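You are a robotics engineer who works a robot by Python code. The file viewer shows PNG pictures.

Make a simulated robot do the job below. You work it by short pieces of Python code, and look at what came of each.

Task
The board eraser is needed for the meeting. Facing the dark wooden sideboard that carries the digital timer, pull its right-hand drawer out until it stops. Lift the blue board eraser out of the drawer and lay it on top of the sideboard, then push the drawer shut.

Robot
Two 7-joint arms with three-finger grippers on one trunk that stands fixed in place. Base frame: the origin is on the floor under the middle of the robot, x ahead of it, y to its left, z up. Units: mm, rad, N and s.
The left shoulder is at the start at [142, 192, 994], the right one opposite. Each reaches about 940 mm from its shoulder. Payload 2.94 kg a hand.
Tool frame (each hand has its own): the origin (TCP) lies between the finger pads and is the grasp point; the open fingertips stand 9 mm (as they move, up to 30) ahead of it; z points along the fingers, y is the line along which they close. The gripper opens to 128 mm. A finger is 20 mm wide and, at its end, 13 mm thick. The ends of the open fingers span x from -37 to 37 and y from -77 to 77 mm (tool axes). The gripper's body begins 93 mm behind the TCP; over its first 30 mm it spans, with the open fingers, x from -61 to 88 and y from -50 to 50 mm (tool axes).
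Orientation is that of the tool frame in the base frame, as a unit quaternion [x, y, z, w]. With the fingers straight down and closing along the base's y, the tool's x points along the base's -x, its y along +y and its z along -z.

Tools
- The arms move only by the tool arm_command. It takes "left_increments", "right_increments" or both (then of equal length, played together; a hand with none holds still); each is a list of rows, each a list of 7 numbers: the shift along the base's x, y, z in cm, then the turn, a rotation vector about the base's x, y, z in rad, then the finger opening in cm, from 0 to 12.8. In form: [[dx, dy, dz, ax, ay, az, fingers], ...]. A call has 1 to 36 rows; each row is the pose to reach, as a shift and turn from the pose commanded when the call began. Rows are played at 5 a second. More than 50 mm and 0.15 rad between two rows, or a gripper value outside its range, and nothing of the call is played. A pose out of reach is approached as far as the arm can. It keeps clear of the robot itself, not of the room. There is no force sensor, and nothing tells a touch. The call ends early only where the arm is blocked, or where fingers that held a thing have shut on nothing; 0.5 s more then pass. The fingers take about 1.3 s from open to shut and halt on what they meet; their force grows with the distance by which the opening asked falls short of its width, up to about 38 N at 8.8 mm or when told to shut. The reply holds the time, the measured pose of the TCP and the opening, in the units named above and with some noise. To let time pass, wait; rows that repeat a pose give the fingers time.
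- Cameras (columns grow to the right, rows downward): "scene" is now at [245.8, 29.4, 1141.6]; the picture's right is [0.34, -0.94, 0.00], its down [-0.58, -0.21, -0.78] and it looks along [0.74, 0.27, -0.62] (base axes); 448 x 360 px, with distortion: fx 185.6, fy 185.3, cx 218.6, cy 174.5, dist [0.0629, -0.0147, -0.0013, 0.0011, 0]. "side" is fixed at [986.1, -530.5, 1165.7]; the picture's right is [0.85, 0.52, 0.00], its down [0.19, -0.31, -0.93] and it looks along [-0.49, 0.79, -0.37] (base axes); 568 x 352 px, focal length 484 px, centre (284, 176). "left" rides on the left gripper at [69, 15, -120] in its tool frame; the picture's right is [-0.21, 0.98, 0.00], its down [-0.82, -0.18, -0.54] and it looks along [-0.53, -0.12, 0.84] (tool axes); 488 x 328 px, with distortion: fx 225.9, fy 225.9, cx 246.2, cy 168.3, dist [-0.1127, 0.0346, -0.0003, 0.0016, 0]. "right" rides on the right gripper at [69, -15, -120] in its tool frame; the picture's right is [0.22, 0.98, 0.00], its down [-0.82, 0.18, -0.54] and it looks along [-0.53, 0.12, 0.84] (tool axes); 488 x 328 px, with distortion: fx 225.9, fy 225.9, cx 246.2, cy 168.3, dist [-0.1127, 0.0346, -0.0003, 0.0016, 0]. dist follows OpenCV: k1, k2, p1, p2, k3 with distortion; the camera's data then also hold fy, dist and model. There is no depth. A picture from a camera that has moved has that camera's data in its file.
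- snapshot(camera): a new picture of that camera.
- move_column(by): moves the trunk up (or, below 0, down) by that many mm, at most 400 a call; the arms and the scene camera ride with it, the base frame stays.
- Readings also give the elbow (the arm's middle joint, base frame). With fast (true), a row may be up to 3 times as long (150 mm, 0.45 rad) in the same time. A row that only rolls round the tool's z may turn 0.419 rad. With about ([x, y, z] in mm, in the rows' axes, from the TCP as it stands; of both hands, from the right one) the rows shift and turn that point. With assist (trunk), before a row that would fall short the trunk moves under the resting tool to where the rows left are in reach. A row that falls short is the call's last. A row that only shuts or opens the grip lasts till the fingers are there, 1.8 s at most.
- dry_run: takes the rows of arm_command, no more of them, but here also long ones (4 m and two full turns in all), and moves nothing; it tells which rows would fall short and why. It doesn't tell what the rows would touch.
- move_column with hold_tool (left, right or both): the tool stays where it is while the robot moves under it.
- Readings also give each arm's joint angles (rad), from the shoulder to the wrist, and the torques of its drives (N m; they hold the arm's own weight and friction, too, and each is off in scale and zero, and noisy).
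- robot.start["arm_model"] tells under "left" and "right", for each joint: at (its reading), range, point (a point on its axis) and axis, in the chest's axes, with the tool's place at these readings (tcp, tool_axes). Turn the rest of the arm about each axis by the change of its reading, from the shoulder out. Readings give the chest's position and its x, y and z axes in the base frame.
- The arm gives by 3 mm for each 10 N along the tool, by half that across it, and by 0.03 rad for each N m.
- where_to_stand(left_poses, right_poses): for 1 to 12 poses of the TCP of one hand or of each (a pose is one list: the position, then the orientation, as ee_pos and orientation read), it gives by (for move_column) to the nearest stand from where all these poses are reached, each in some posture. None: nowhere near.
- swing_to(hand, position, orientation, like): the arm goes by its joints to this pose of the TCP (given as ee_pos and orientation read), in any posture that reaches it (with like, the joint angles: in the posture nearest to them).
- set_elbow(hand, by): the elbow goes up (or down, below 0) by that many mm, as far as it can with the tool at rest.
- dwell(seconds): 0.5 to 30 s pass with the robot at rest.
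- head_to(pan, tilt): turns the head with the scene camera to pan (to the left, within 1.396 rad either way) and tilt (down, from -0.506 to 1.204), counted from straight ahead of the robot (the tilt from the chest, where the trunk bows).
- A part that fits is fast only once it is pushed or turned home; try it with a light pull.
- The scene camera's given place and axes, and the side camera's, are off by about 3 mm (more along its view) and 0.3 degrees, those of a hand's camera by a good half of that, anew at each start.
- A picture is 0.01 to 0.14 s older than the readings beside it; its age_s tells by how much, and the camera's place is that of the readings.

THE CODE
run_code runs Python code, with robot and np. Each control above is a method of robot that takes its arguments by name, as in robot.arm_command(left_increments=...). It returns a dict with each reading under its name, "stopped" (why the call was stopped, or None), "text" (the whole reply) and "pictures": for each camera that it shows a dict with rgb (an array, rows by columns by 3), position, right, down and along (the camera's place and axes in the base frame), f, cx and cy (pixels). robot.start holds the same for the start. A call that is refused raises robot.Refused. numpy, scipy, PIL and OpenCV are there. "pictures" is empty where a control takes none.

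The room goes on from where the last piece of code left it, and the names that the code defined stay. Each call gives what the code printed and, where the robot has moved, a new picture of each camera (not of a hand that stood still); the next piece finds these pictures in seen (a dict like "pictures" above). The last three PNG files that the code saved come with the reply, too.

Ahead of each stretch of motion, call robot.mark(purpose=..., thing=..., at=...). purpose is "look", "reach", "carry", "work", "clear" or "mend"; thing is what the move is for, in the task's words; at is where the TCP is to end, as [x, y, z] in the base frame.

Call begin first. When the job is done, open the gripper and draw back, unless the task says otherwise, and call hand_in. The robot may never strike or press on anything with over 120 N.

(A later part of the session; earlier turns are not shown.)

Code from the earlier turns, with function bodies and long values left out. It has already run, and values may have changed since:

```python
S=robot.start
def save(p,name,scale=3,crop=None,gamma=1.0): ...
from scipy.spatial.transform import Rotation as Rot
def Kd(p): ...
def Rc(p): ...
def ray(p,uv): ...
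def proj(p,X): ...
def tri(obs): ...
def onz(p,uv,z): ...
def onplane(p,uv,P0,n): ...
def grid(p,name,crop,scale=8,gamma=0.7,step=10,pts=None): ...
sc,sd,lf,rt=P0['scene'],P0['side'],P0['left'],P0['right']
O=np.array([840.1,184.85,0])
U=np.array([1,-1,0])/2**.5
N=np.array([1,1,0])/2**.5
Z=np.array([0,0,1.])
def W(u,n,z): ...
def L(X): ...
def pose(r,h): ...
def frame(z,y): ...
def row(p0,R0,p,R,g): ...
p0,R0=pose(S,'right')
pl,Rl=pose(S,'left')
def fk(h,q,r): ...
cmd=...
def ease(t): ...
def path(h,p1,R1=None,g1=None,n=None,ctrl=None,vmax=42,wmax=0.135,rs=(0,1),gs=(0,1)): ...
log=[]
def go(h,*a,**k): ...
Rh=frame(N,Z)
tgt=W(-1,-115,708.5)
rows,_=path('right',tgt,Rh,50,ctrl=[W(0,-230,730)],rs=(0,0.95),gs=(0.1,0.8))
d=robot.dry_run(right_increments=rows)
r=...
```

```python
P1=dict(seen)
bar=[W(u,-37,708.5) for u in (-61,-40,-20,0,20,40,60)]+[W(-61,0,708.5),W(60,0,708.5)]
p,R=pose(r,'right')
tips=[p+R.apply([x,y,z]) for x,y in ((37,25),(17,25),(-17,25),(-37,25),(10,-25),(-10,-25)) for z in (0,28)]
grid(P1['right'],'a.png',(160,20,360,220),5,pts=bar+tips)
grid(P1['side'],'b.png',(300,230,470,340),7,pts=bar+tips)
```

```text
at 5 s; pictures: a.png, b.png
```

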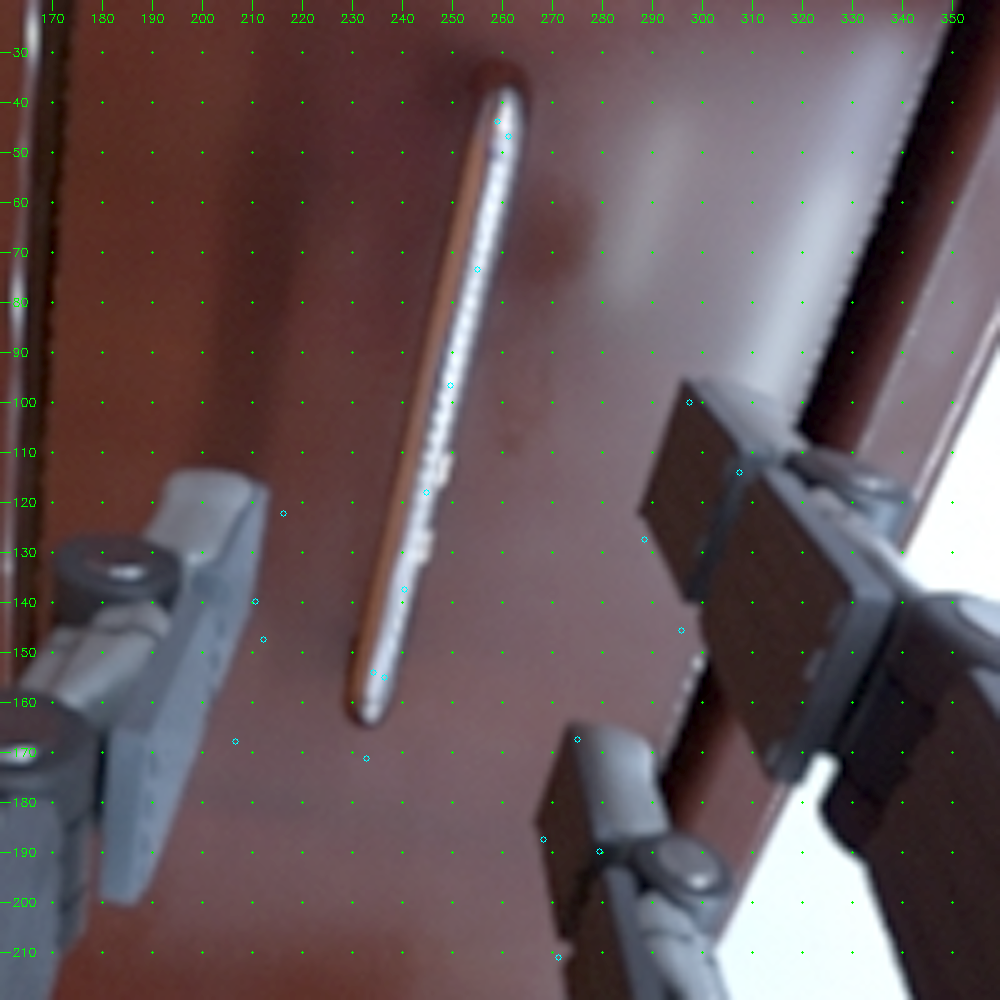

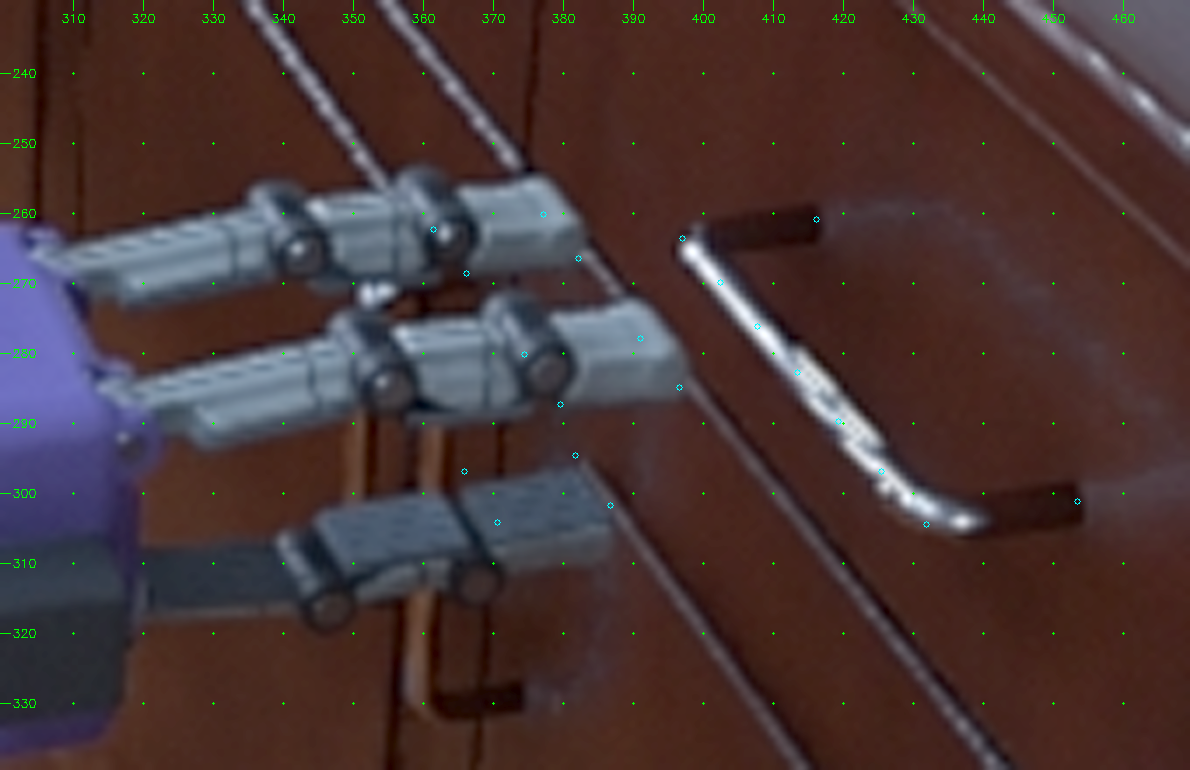

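```python
r=go('right',W(-2,-48,706),vmax=25)
r=go('right',W(-2,-48,706),g1=0,n=1)
print(r['right_joint torques'])
P2={c:robot.snapshot(camera=c)['pictures'][c] for c in ('side','right')}
grid(P2['side'],'b.png',(320,230,490,340),7)
```

```text
4 rows; stopped: None | L [ -1.5 -46.4 706. ] err [1.5 0.8 0. ] [ 0.002 -0.002 -0.003] grip 49.8 t 5.6
1 rows; stopped: None | L [ -0.9 -47.5 707. ] err [ 1.2 -0.4  1. ] [ 0.002 -0.002 -0.003] grip 9.5 t 7.0
[25.71, 1.44, 8.66, 6.65, -0.03, -1.65, -0.15]
at 7 s; pictures: scene, right, side, b.png
```

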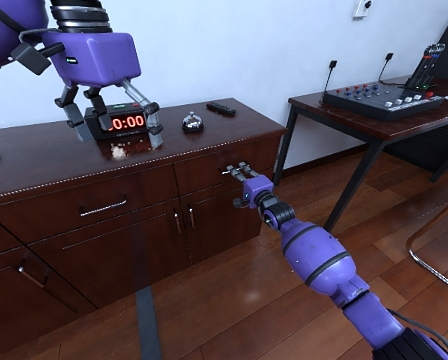

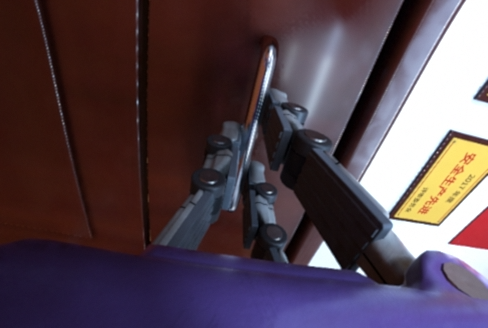

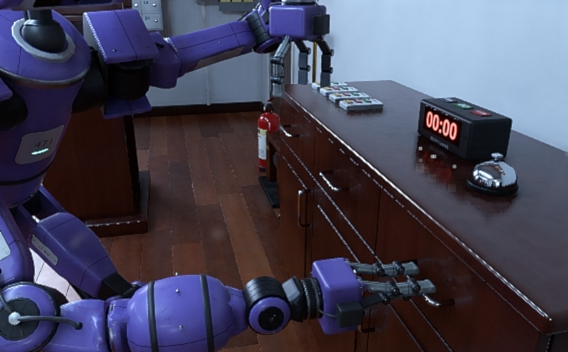

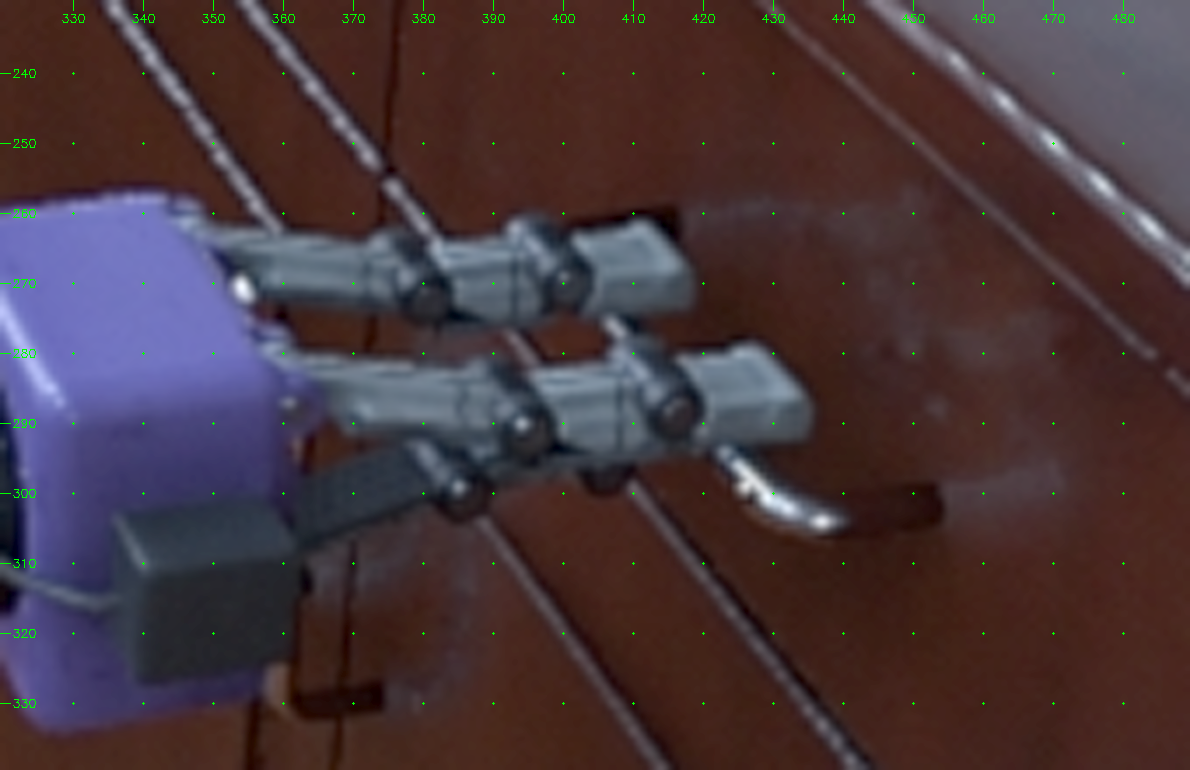

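```python
robot.mark(purpose='work',thing='right-hand drawer (pull out until it stops)',at=W(-2,-330,706).tolist())
r=go('right',W(-2,-48-180,706.5),vmax=24)
print(r['text'])
P3={c:robot.snapshot(camera=c)['pictures'][c] for c in ('side','scene')}
grid(P3['side'],'b.png',(200,160,568,352),4)
grid(P3['scene'],'a.png',(160,110,340,260),6)
```

```text
12 rows; stopped: None | L [  -2.9 -227.2  708.4] err [-0.1  1.2  1.9] [-0.001 -0.001 -0.003] grip 9.5 t 9.8
time_s: 9.8
left_ee_pos: [497.3, 313.5, 974.6]
left_orientation: [0.001, 1.0, 0.0, 0.0]
left_grip_width: 127.9
left_joint angles: [1.663, 1.71, -0.37, 1.984, 1.95, -2.011, 0.864]
left_joint torques: [12.97, 10.17, 9.35, -2.67, -0.11, -0.16, 0.15]
left_elbow: [279.3, 522.3, 1057.2]
right_ee_pos: [677.4, 26.2, 708.4]
right_orientation: [0.271, 0.653, 0.653, 0.272]
right_grip_width: 9.5
right_joint angles: [0.901, 0.665, -0.464, 1.841, -2.461, 0.133, -1.628]
right_joint torques: [16.41, 3.21, 8.89, 8.16, 0.13, -1.89, -0.06]
right_elbow: [252.6, -364.5, 688.6]
right joints allow a turn about the tool's z of: [5.061, -1.745]
trunk travel left (down, up): [-204.0, 343.0]
chest position: [95.6, 0.3, 1002.8]
chest axes: [[0.7718, 0.0, -0.6359], [0.0, 1.0, 0.0], [0.6359, 0.0, 0.7718]]
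head pan, tilt: [0.347, 0.67]
at 10 s; pictures: scene, right, side, b.png, a.png
```

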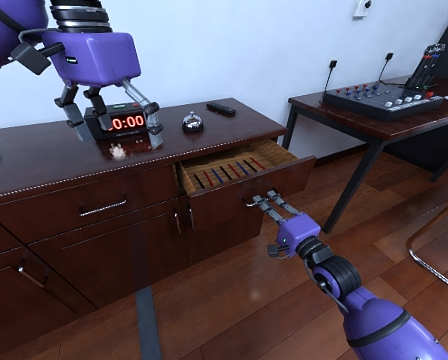

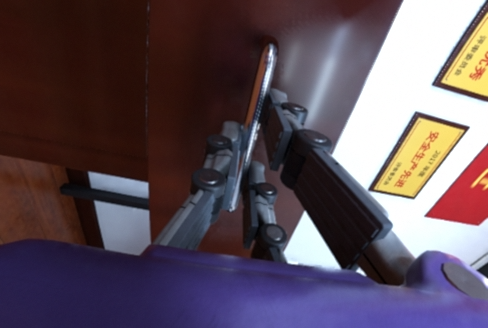

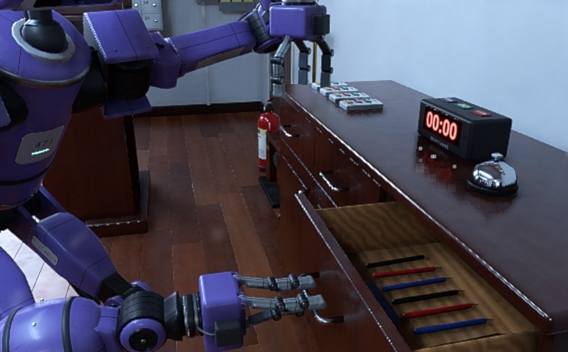

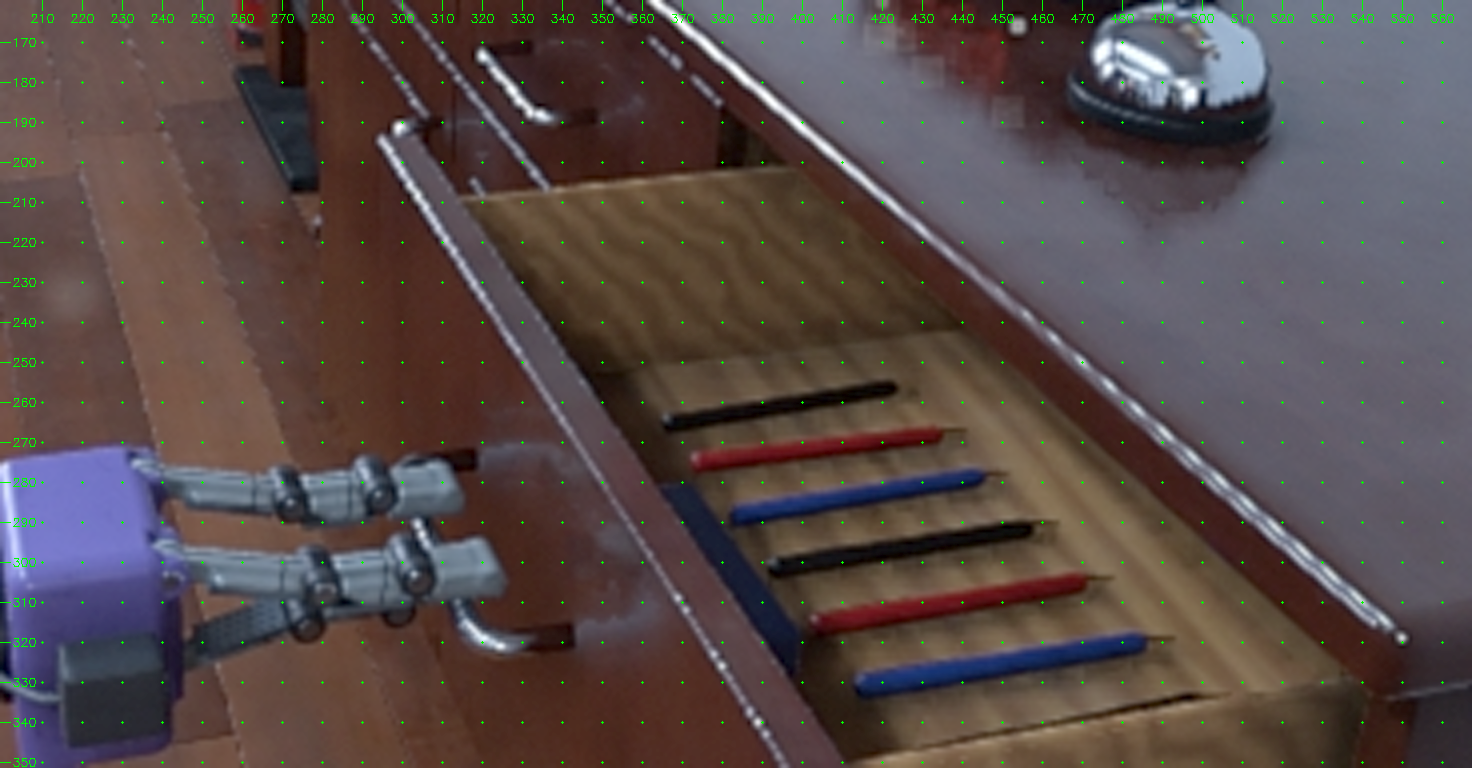

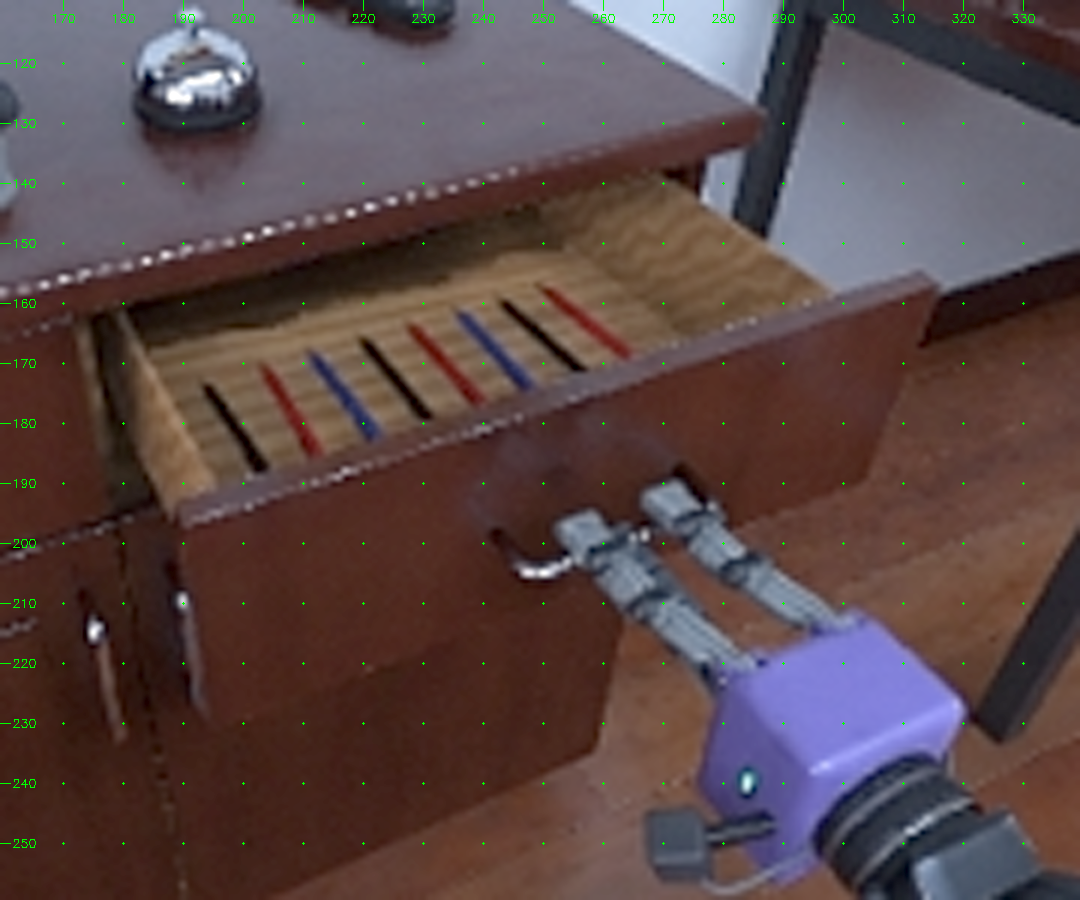

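```python
n=-228
for i in range(9):
    n-=22
    r=go('right',W(-2,n,706.5),n=2)
    lag=L(r['right_ee_pos'])[1]-n
    print('   lag',round(lag,1),r['right_joint torques'])
    if lag>4 or r['stopped'] or r['right_grip_width']<7: break
```

```text
2 rows; stopped: None | L [  -1.5 -249.4  707.4] err [0.8 0.1 0.9] [-0.001 -0.001 -0.003] grip 9.5 t 10.6
   lag 0.6 [16.38, 3.58, 9.85, 8.85, 0.12, -2.2, -0.14]
2 rows; stopped: None | L [  -1.8 -270.3  708.1] err [1.3 1.1 1.6] [-0.001 -0.001 -0.003] grip 9.5 t 11.4
   lag 1.7 [13.79, 4.66, 9.82, 7.77, 0.18, -1.92, -0.12]
2 rows; stopped: None | L [  -2.6 -294.3  709.1] err [-0.6  0.2  2.6] [ 0.003 -0.001 -0.004] grip 9.5 t 12.2
   lag -0.3 [13.09, 5.16, 9.7, 7.57, 0.11, -2.09, -0.13]
2 rows; stopped: None | L [  -2.  -314.9  708.4] err [0.8 0.8 1.9] [ 0.003 -0.001 -0.004] grip 9.5 t 13.0
   lag 1.1 [13.05, 6.95, 8.55, 7.88, 0.22, -2.56, 0.03]
2 rows; stopped: None | L [  -2.2 -337.   707.4] err [0.6 0.8 0.9] [ 0.003 -0.001 -0.004] grip 9.5 t 13.7
   lag 1.0 [10.13, 3.64, 11.49, 7.42, -0.2, -1.94, -0.39]
2 rows; stopped: None | L [  -2.7 -359.5  707.6] err [-0.1  0.9  1.1] [ 0.003 -0.001 -0.004] grip 9.5 t 14.5
   lag 0.5 [8.13, 4.48, 10.92, 7.42, -0.11, -1.8, -0.4]
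2 rows; stopped: stopped in row 2 (right hand): the arm was blocked; the commanded pose is now the measured one | L [  -3.4 -362.9  708. ] err [12.5 14.5  1.5] [ 0.001 -0.001 -0.005] grip 9.5 t 15.5
   lag 19.1 [9.08, 7.05, 10.34, 8.49, 0.06, -2.74, -0.06]
at 16 s; pictures: scene, right, side
```

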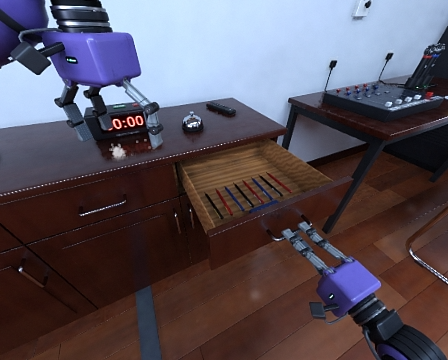

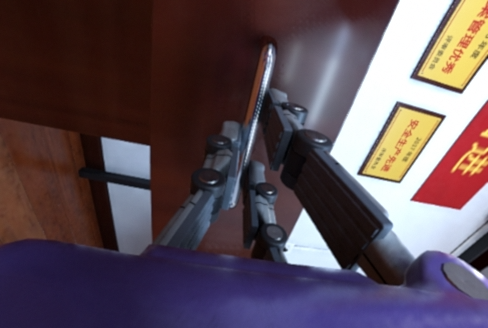

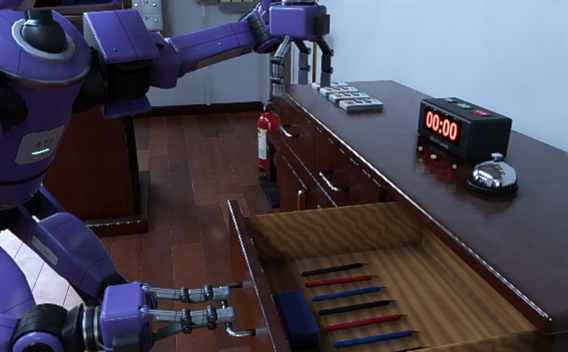

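```python
print(r['text'])
p,R=pose(r,'right'); cmd['right']=(p,R,0.)
rr=r
def snap(c,k=1):
    ps=[robot.snapshot(camera=c)['pictures'][c] for _ in range(k)]
    q=dict(ps[-1]); q['rgb']=np.mean([x['rgb'] for x in ps],axis=0).round().astype(np.uint8); return q
P4={c:snap(c) for c in ('side','scene','right')}
sc,sd=P4['scene'],P4['side']
bar=[W(u,-37-313,708.5) for u in (-61,0,60)]+[W(-61,-313,708.5),W(60,-313,708.5)]
grid(sd,'b.png',(200,230,370,352),8,gamma=0.55,pts=bar)
grid(sc,'a.png',(200,160,320,250),10,gamma=0.6,pts=bar)
im=np.hstack([P2['right']['rgb'][20:230,190:330],P4['right']['rgb'][20:230,190:330]])
save(im,'c.png',5,gamma=0.6)
```

```text
time_s: 15.5
left_ee_pos: [497.7, 313.4, 974.5]
left_orientation: [0.001, 1.0, 0.0, 0.0]
left_grip_width: 127.9
left_joint angles: [1.663, 1.71, -0.37, 1.986, 1.95, -2.012, 0.866]
left_joint torques: [12.06, 10.59, 9.47, -2.69, -0.06, -0.02, 0.11]
left_elbow: [280.9, 522.5, 1057.7]
right_ee_pos: [581.1, -69.4, 708.0]
right_orientation: [0.272, 0.652, 0.653, 0.272]
right_grip_width: 9.5
right_joint angles: [0.571, 0.916, -0.363, 2.1, -2.402, -0.009, -1.607]
right_joint torques: [9.08, 7.05, 10.34, 8.49, 0.06, -2.74, -0.06]
right_elbow: [159.6, -460.3, 733.0]
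right joints allow a turn about the tool's z of: [5.236, -1.745]
trunk travel left (down, up): [-204.0, 343.0]
chest position: [95.9, 0.5, 1002.8]
chest axes: [[0.7715, -0.0002, -0.6362], [0.0001, 1.0, -0.0002], [0.6362, 0.0001, 0.7715]]
head pan, tilt: [0.347, 0.67]
stopped in row 2 (right hand): the arm was blocked; the commanded pose is now the measured one
at 16 s; pictures: b.png, a.png, c.png
```

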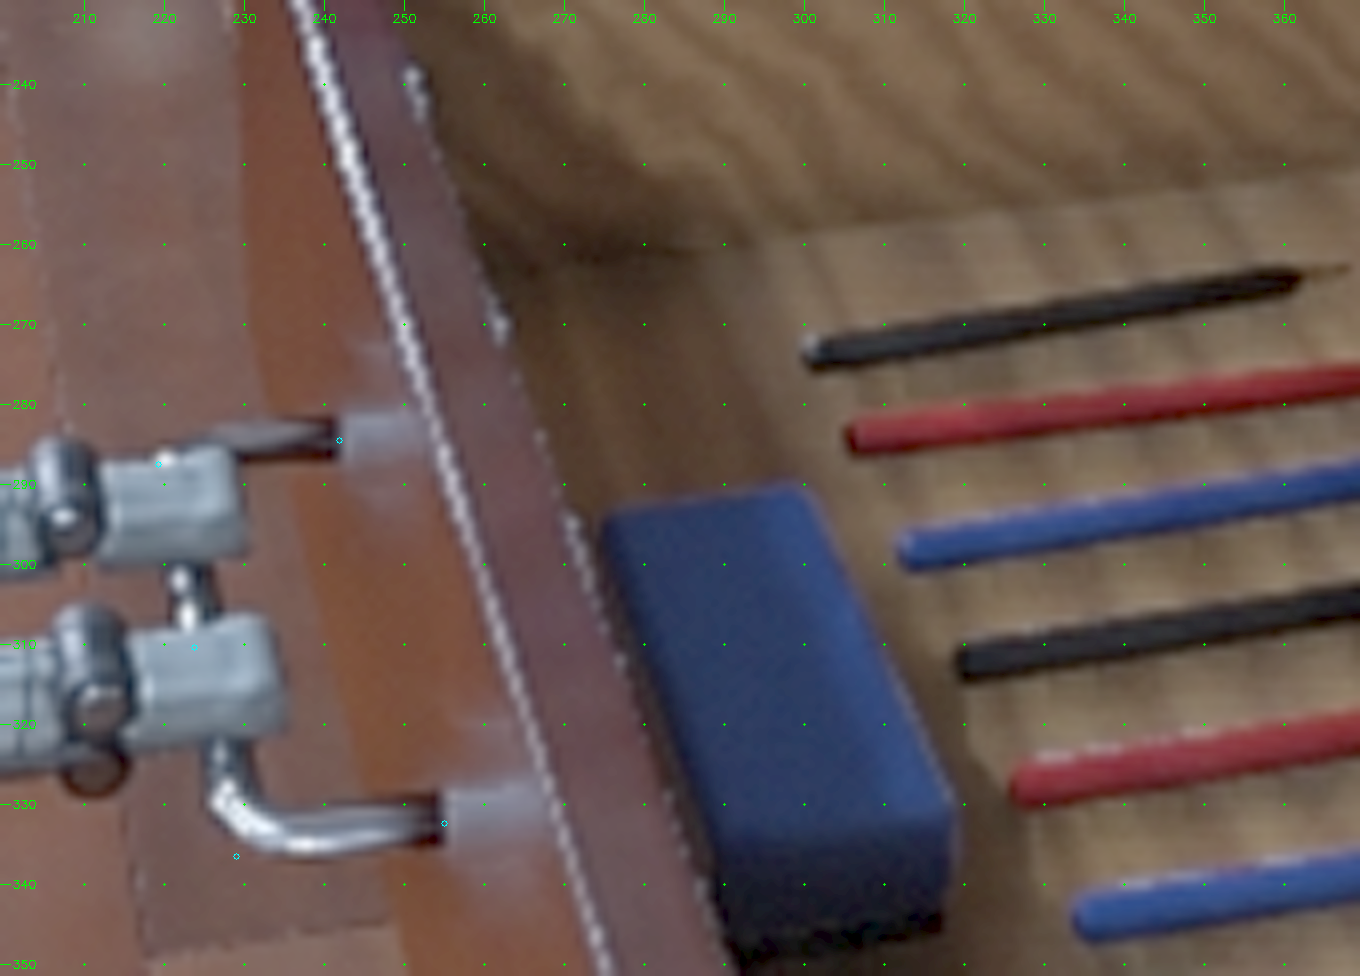

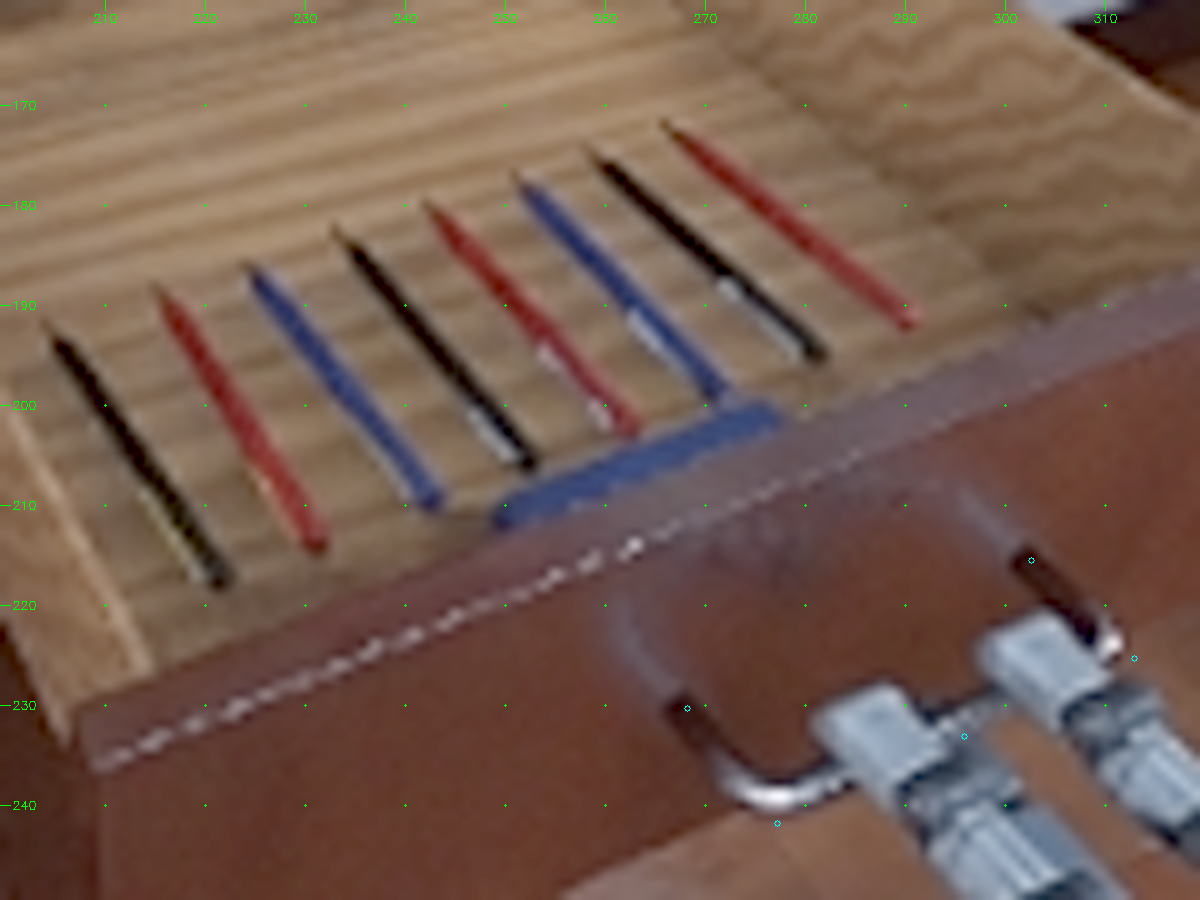

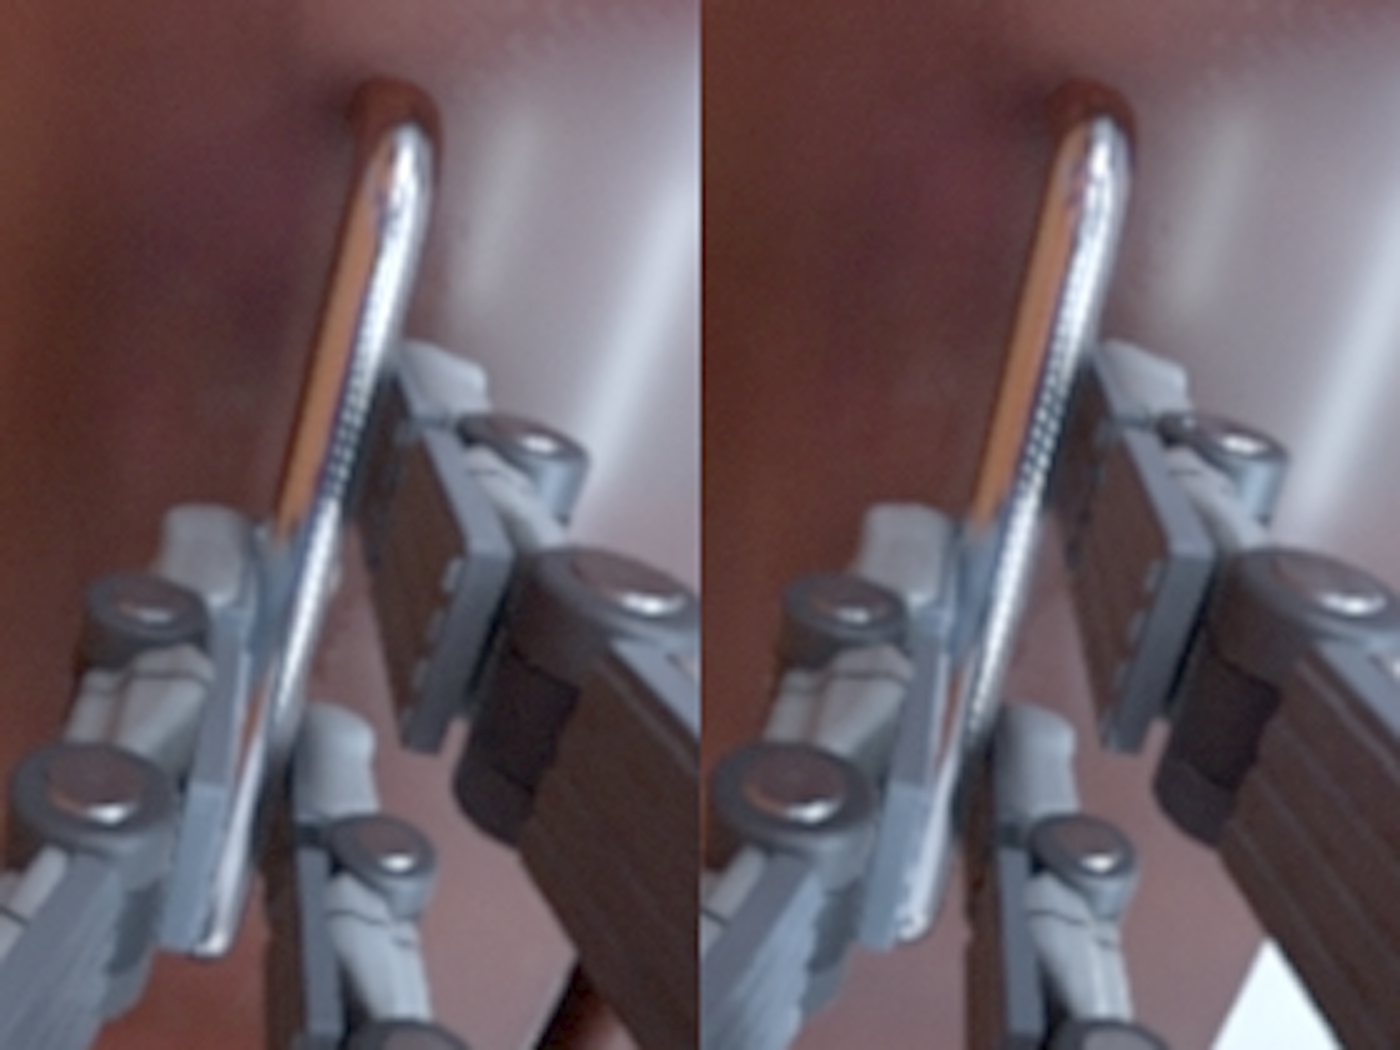

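```python
for nm,a,b in [('erBL',(248.5,209.5),(299.5,290)),('erBR',(275.5,199.3),(318.5,330.5)),('pen1',(221.5,218),(300.5,273.7)),('pen2',(231.3,214.3),(305.5,284.2)),('pen3',(243,210),(312,298.5)),('pen4',(252.5,206.3),(319,312.4)),('pen5',(262.5,203),(326,327.5)),('pen1tip',(205,193.3),(361.5,264.3)),('panelTL',(209,236.3),(228.5,201.5))]:
    X,e=tri([(sc,a),(sd,b)]);print(nm,L(X),e)
for z in (670,675,680):
    print(z,[L(onz(sd,uv,z)) for uv in [(274.5,293.5),(299.5,290),(318.5,330.5),(288,334.5)]])
for z in (640,645,650):
    print(z,[L(onz(sd,uv,z)) for uv in [(317.5,345.5),(290.5,349.5),(330,256)]])
for z in (785,790):
    print(z,[L(onz(sd,uv,z)) for uv in [(251.5,241),(262,270),(271.5,297),(287.5,340),(239.5,240),(254,282),(272,340)]])
grid(sd,'b.png',(200,170,450,352),5,gamma=0.55)
grid(sd,'a.png',(40,250,260,352),6,gamma=0.7)
grid(sd,'c.png',(220,0,380,110),8,gamma=0.7)
```

```text
erBL [ -57.  -215.3  685.2] [ 0.4  0.7  0.3 -0.3]
erBR [  49.  -214.9  684.8] [ 0.4  0.6  0.3 -0.2]
pen1 [-140.6 -190.6  660.8] [ 0.2  0.3  0.2 -0.1]
pen2 [-105.2 -191.   661. ] [ 0.2  0.4  0.2 -0.1]
pen3 [ -61.2 -191.7  660.9] [ 0.2  0.4  0.2 -0.2]
pen4 [ -22.9 -190.9  660. ] [ 0.3  0.5  0.2 -0.2]
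pen5 [  16.7 -191.9  660.4] [ 0.2  0.3  0.1 -0.1]
pen1tip [-146.6  -65.5  660. ] [ 0.4  0.8  0.3 -0.3]
panelTL [-229.6 -309.5  783.1] [ 0.2  0.3  0.3 -0.2]
670 [array([ -77.6, -254.8,  670. ]), array([ -77.5, -210.2,  670. ]), array([  32.1, -209.6,  670. ]), array([  30. , -257.5,  670. ])]
675 [array([ -70.7, -256.3,  675. ]), array([ -70.6, -212.1,  675. ]), array([  37.9, -211.5,  675. ]), array([  35.9, -259. ,  675. ])]
680 [array([ -63.8, -257.8,  680. ]), array([ -63.7, -214. ,  680. ]), array([  43.7, -213.5,  680. ]), array([  41.7, -260.4,  680. ])]
640 [array([  30.7, -209.9,  640. ]), array([  29.5, -253.3,  640. ]), array([-220.9, -105. ,  640. ])]
645 [array([  36.2, -211.8,  645. ]), array([  35. , -254.7,  645. ]), array([-213. , -107.8,  645. ])]
650 [array([  41.7, -213.6,  650. ]), array([  40.5, -256.1,  650. ]), array([-205.1, -110.7,  650. ])]
785 [array([ -65. , -294.4,  785. ]), array([  22. , -294.3,  785. ]), array([  88.3, -294.6,  785. ]), array([ 173.4, -294. ,  785. ]), array([ -72.7, -312.6,  785. ]), array([  49. , -310.8,  785. ]), array([ 169.2, -311.4,  785. ])]
790 [array([ -56.1, -295.8,  790. ]), array([  29.7, -295.8,  790. ]), array([  95.2, -296. ,  790. ]), array([ 179.1, -295.4,  790. ]), array([ -63.7, -313.8,  790. ]), array([  56.4, -312. ,  790. ]), array([ 175. , -312.6,  790. ])]
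at 16 s; pictures: b.png, a.png, c.png
```

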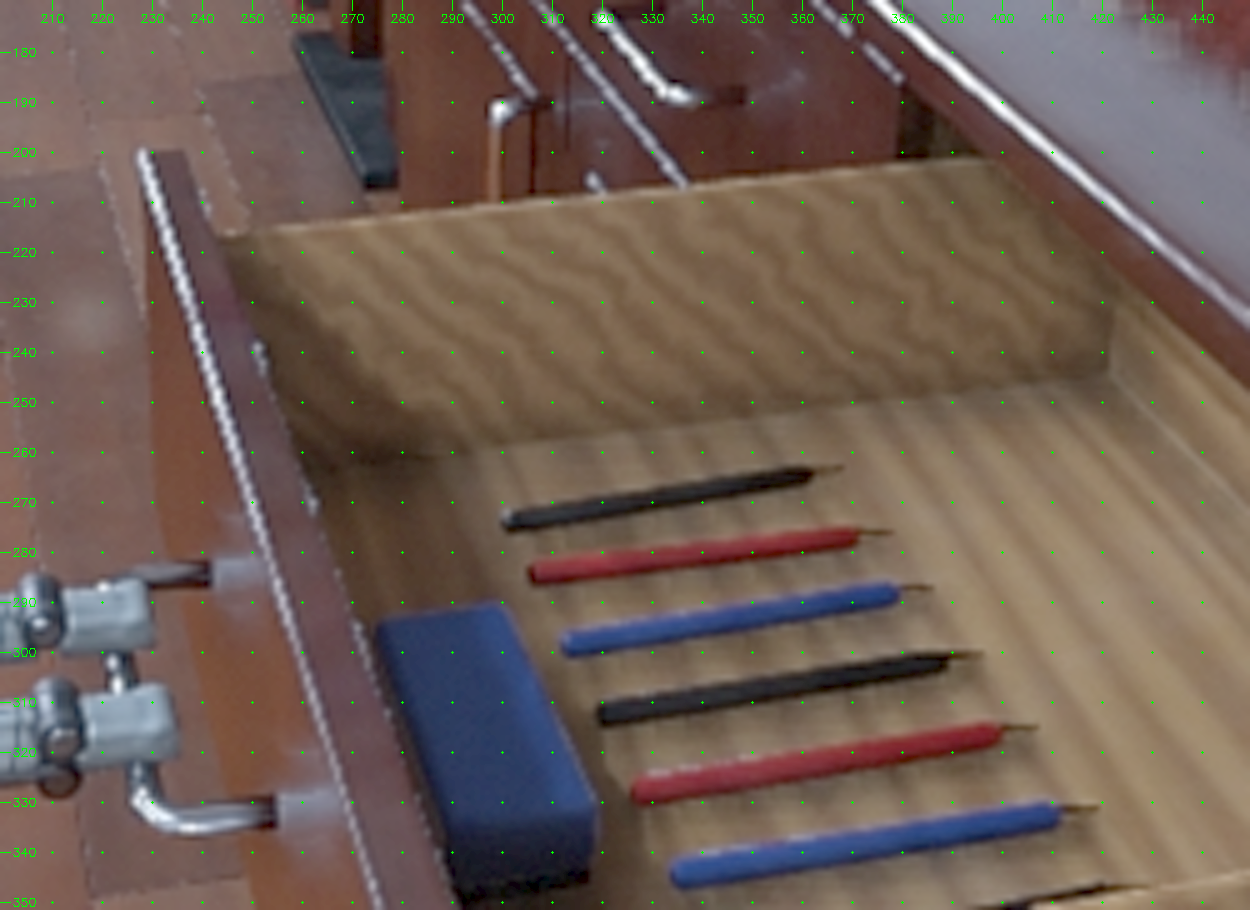

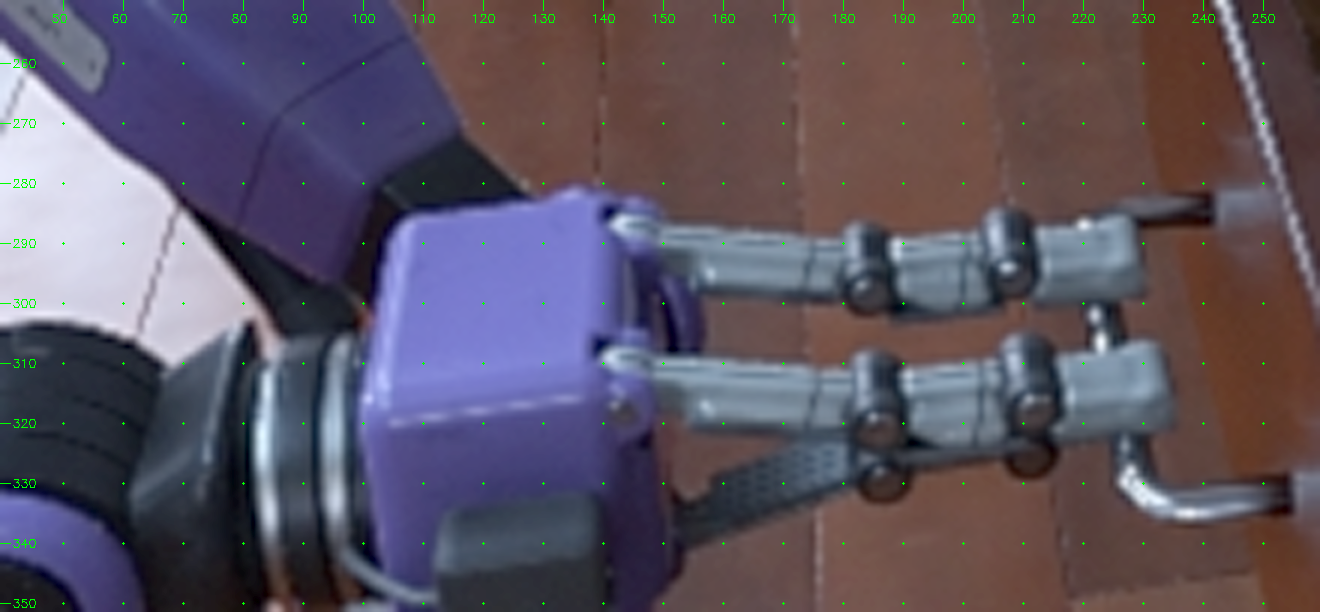

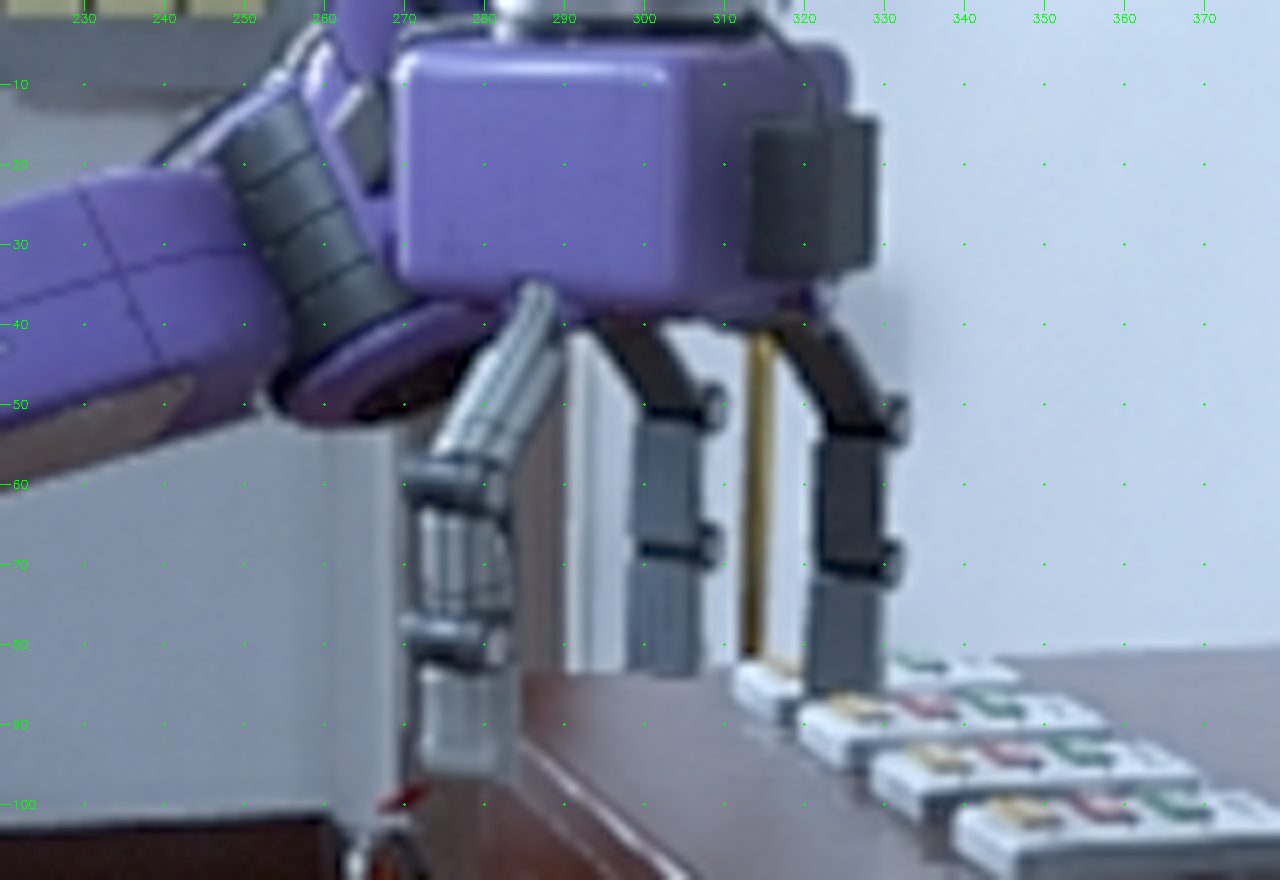

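```python
Re=frame(-Z,N)
pl,Rl,_=cmd['left']
rows=[row(pl,Rl,W(-4,-236,825),Re,62),row(pl,Rl,W(-4,-236,690),Re,62),row(pl,Rl,W(-4,-236,880),Re,62),row(pl,Rl,W(-240,90,900),Re,62),row(pl,Rl,W(-240,90,848),Re,62),row(pl,Rl,W(-240,90,930),Re,62)]
d=robot.dry_run(left_increments=rows);print(d['text'])
kw=dict(ctrl=[W(-20,-232,950)],rs=(0,0.85),gs=(0.1,0.75))
rows,_=path('left',W(-4,-236,825),Re,62,**kw)
d2=robot.dry_run(left_increments=rows);print(len(rows),d2['text'])
if 'every row' in d['text'] and 'every row' in d2['text']:
    robot.mark(purpose='reach',thing='blue board eraser',at=W(-4,-237,690).tolist())
    r=go('left',W(-4,-236,825),Re,62,**kw); print(r['text'])
```

```text
every row is in reach
16 left hand would fall short: row 7, 8 (row 7: the arm would meet the robot's body; short by 42.0 mm and 0.087 rad; another posture of the arm reaches the last pose; with assist the robot looks for a place from which the rows are in reach)
at 16 s; pictures: scene, side
```

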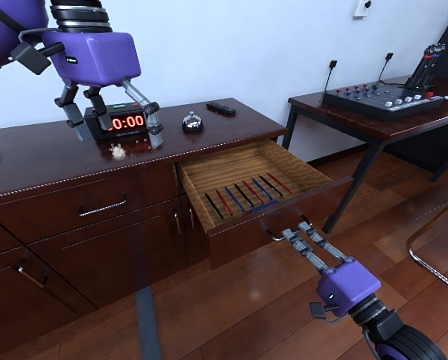

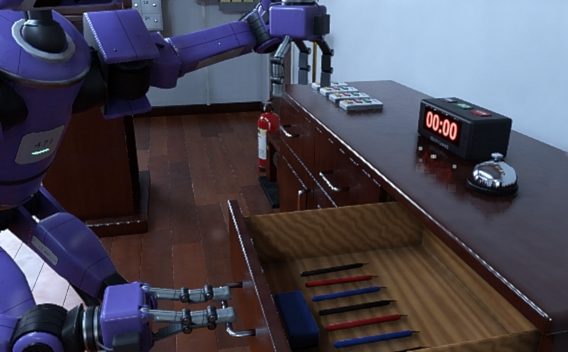

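```python
kw=dict(gs=(0.1,0.75))
rows,_=path('left',W(-4,-236,825),Re,62,**kw)
d2=robot.dry_run(left_increments=rows);print(len(rows),d2['text'])
if 'every row' in d2['text']:
    robot.mark(purpose='reach',thing='blue board eraser',at=W(-4,-237,690).tolist())
    r=go('left',W(-4,-236,825),Re,62,**kw); print(r['text'])
```

```text
14 every row is in reach
14 rows; stopped: None | L [  -3.1 -235.   825. ] err [1.3 0.1 0. ] [-0.     0.004  0.004] grip 61.8 t 18.8
time_s: 18.8
left_ee_pos: [671.7, 20.9, 825.0]
left_orientation: [0.381, 0.925, -0.001, -0.002]
left_grip_width: 61.8
left_joint angles: [2.107, 0.862, -1.086, 1.492, 1.536, -1.77, 0.314]
left_joint torques: [25.83, 5.95, 11.41, 0.86, -0.18, 0.0, 0.2]
left_elbow: [492.5, 299.4, 1001.9]
right_ee_pos: [581.1, -69.5, 708.0]
right_orientation: [0.271, 0.654, 0.653, 0.271]
right_grip_width: 9.5
right_joint angles: [0.572, 0.92, -0.365, 2.101, -2.327, -0.009, -1.681]
right_joint torques: [10.21, 6.27, 13.3, 7.0, -0.15, -3.5, -0.48]
right_elbow: [159.9, -462.7, 736.7]
left joints allow a turn about the tool's z of: [3.316, -2.618]
trunk travel left (down, up): [-204.0, 343.0]
chest position: [96.4, -0.4, 1002.6]
chest axes: [[0.7713, -0.0002, -0.6364], [0.0001, 1.0, -0.0003], [0.6364, 0.0002, 0.7713]]
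head pan, tilt: [0.347, 0.67]
at 19 s; pictures: scene, left, side
```

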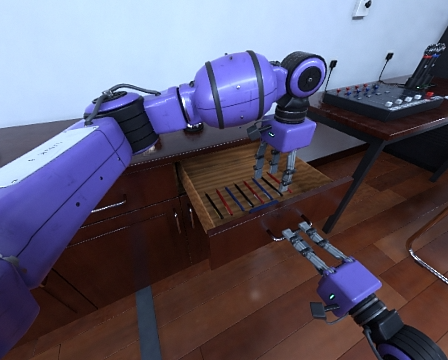

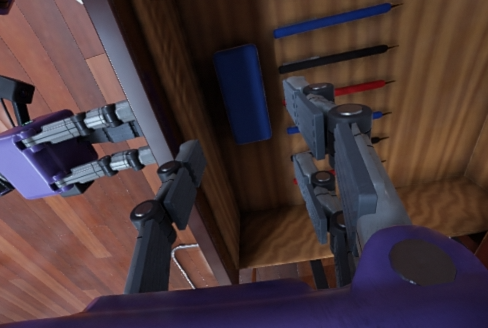

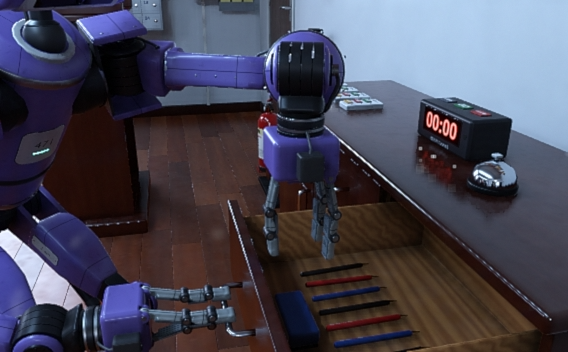

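```python
P5=dict(seen); lf=P5['left']; sd5=P5['side']
er=[W(u,n,685) for u in (-57,49) for n in (-261,-215)]
pan=[W(u,n,z) for u in (-100,-60,-20,20,60) for n,z in ((-293,785),(-312,785),(-293,655))]
grid(lf,'a.png',(100,0,330,200),6,gamma=0.55,pts=er+pan)
p,R=pose(r,'left')
g=[p+R.apply([x,y,z]) for x,y,z in [(-10,-31,26),(-10,-44,26),(-37,31,26),(-37,44,26),(-45,-50,-93),(-45,50,-93),(-45,-50,-160),(-45,50,-160),(-10,-50,-40),(-10,-50,-5)]]
grid(sd5,'b.png',(240,110,370,280),7,gamma=0.6,pts=g)
```

```text
at 19 s; pictures: a.png, b.png
```

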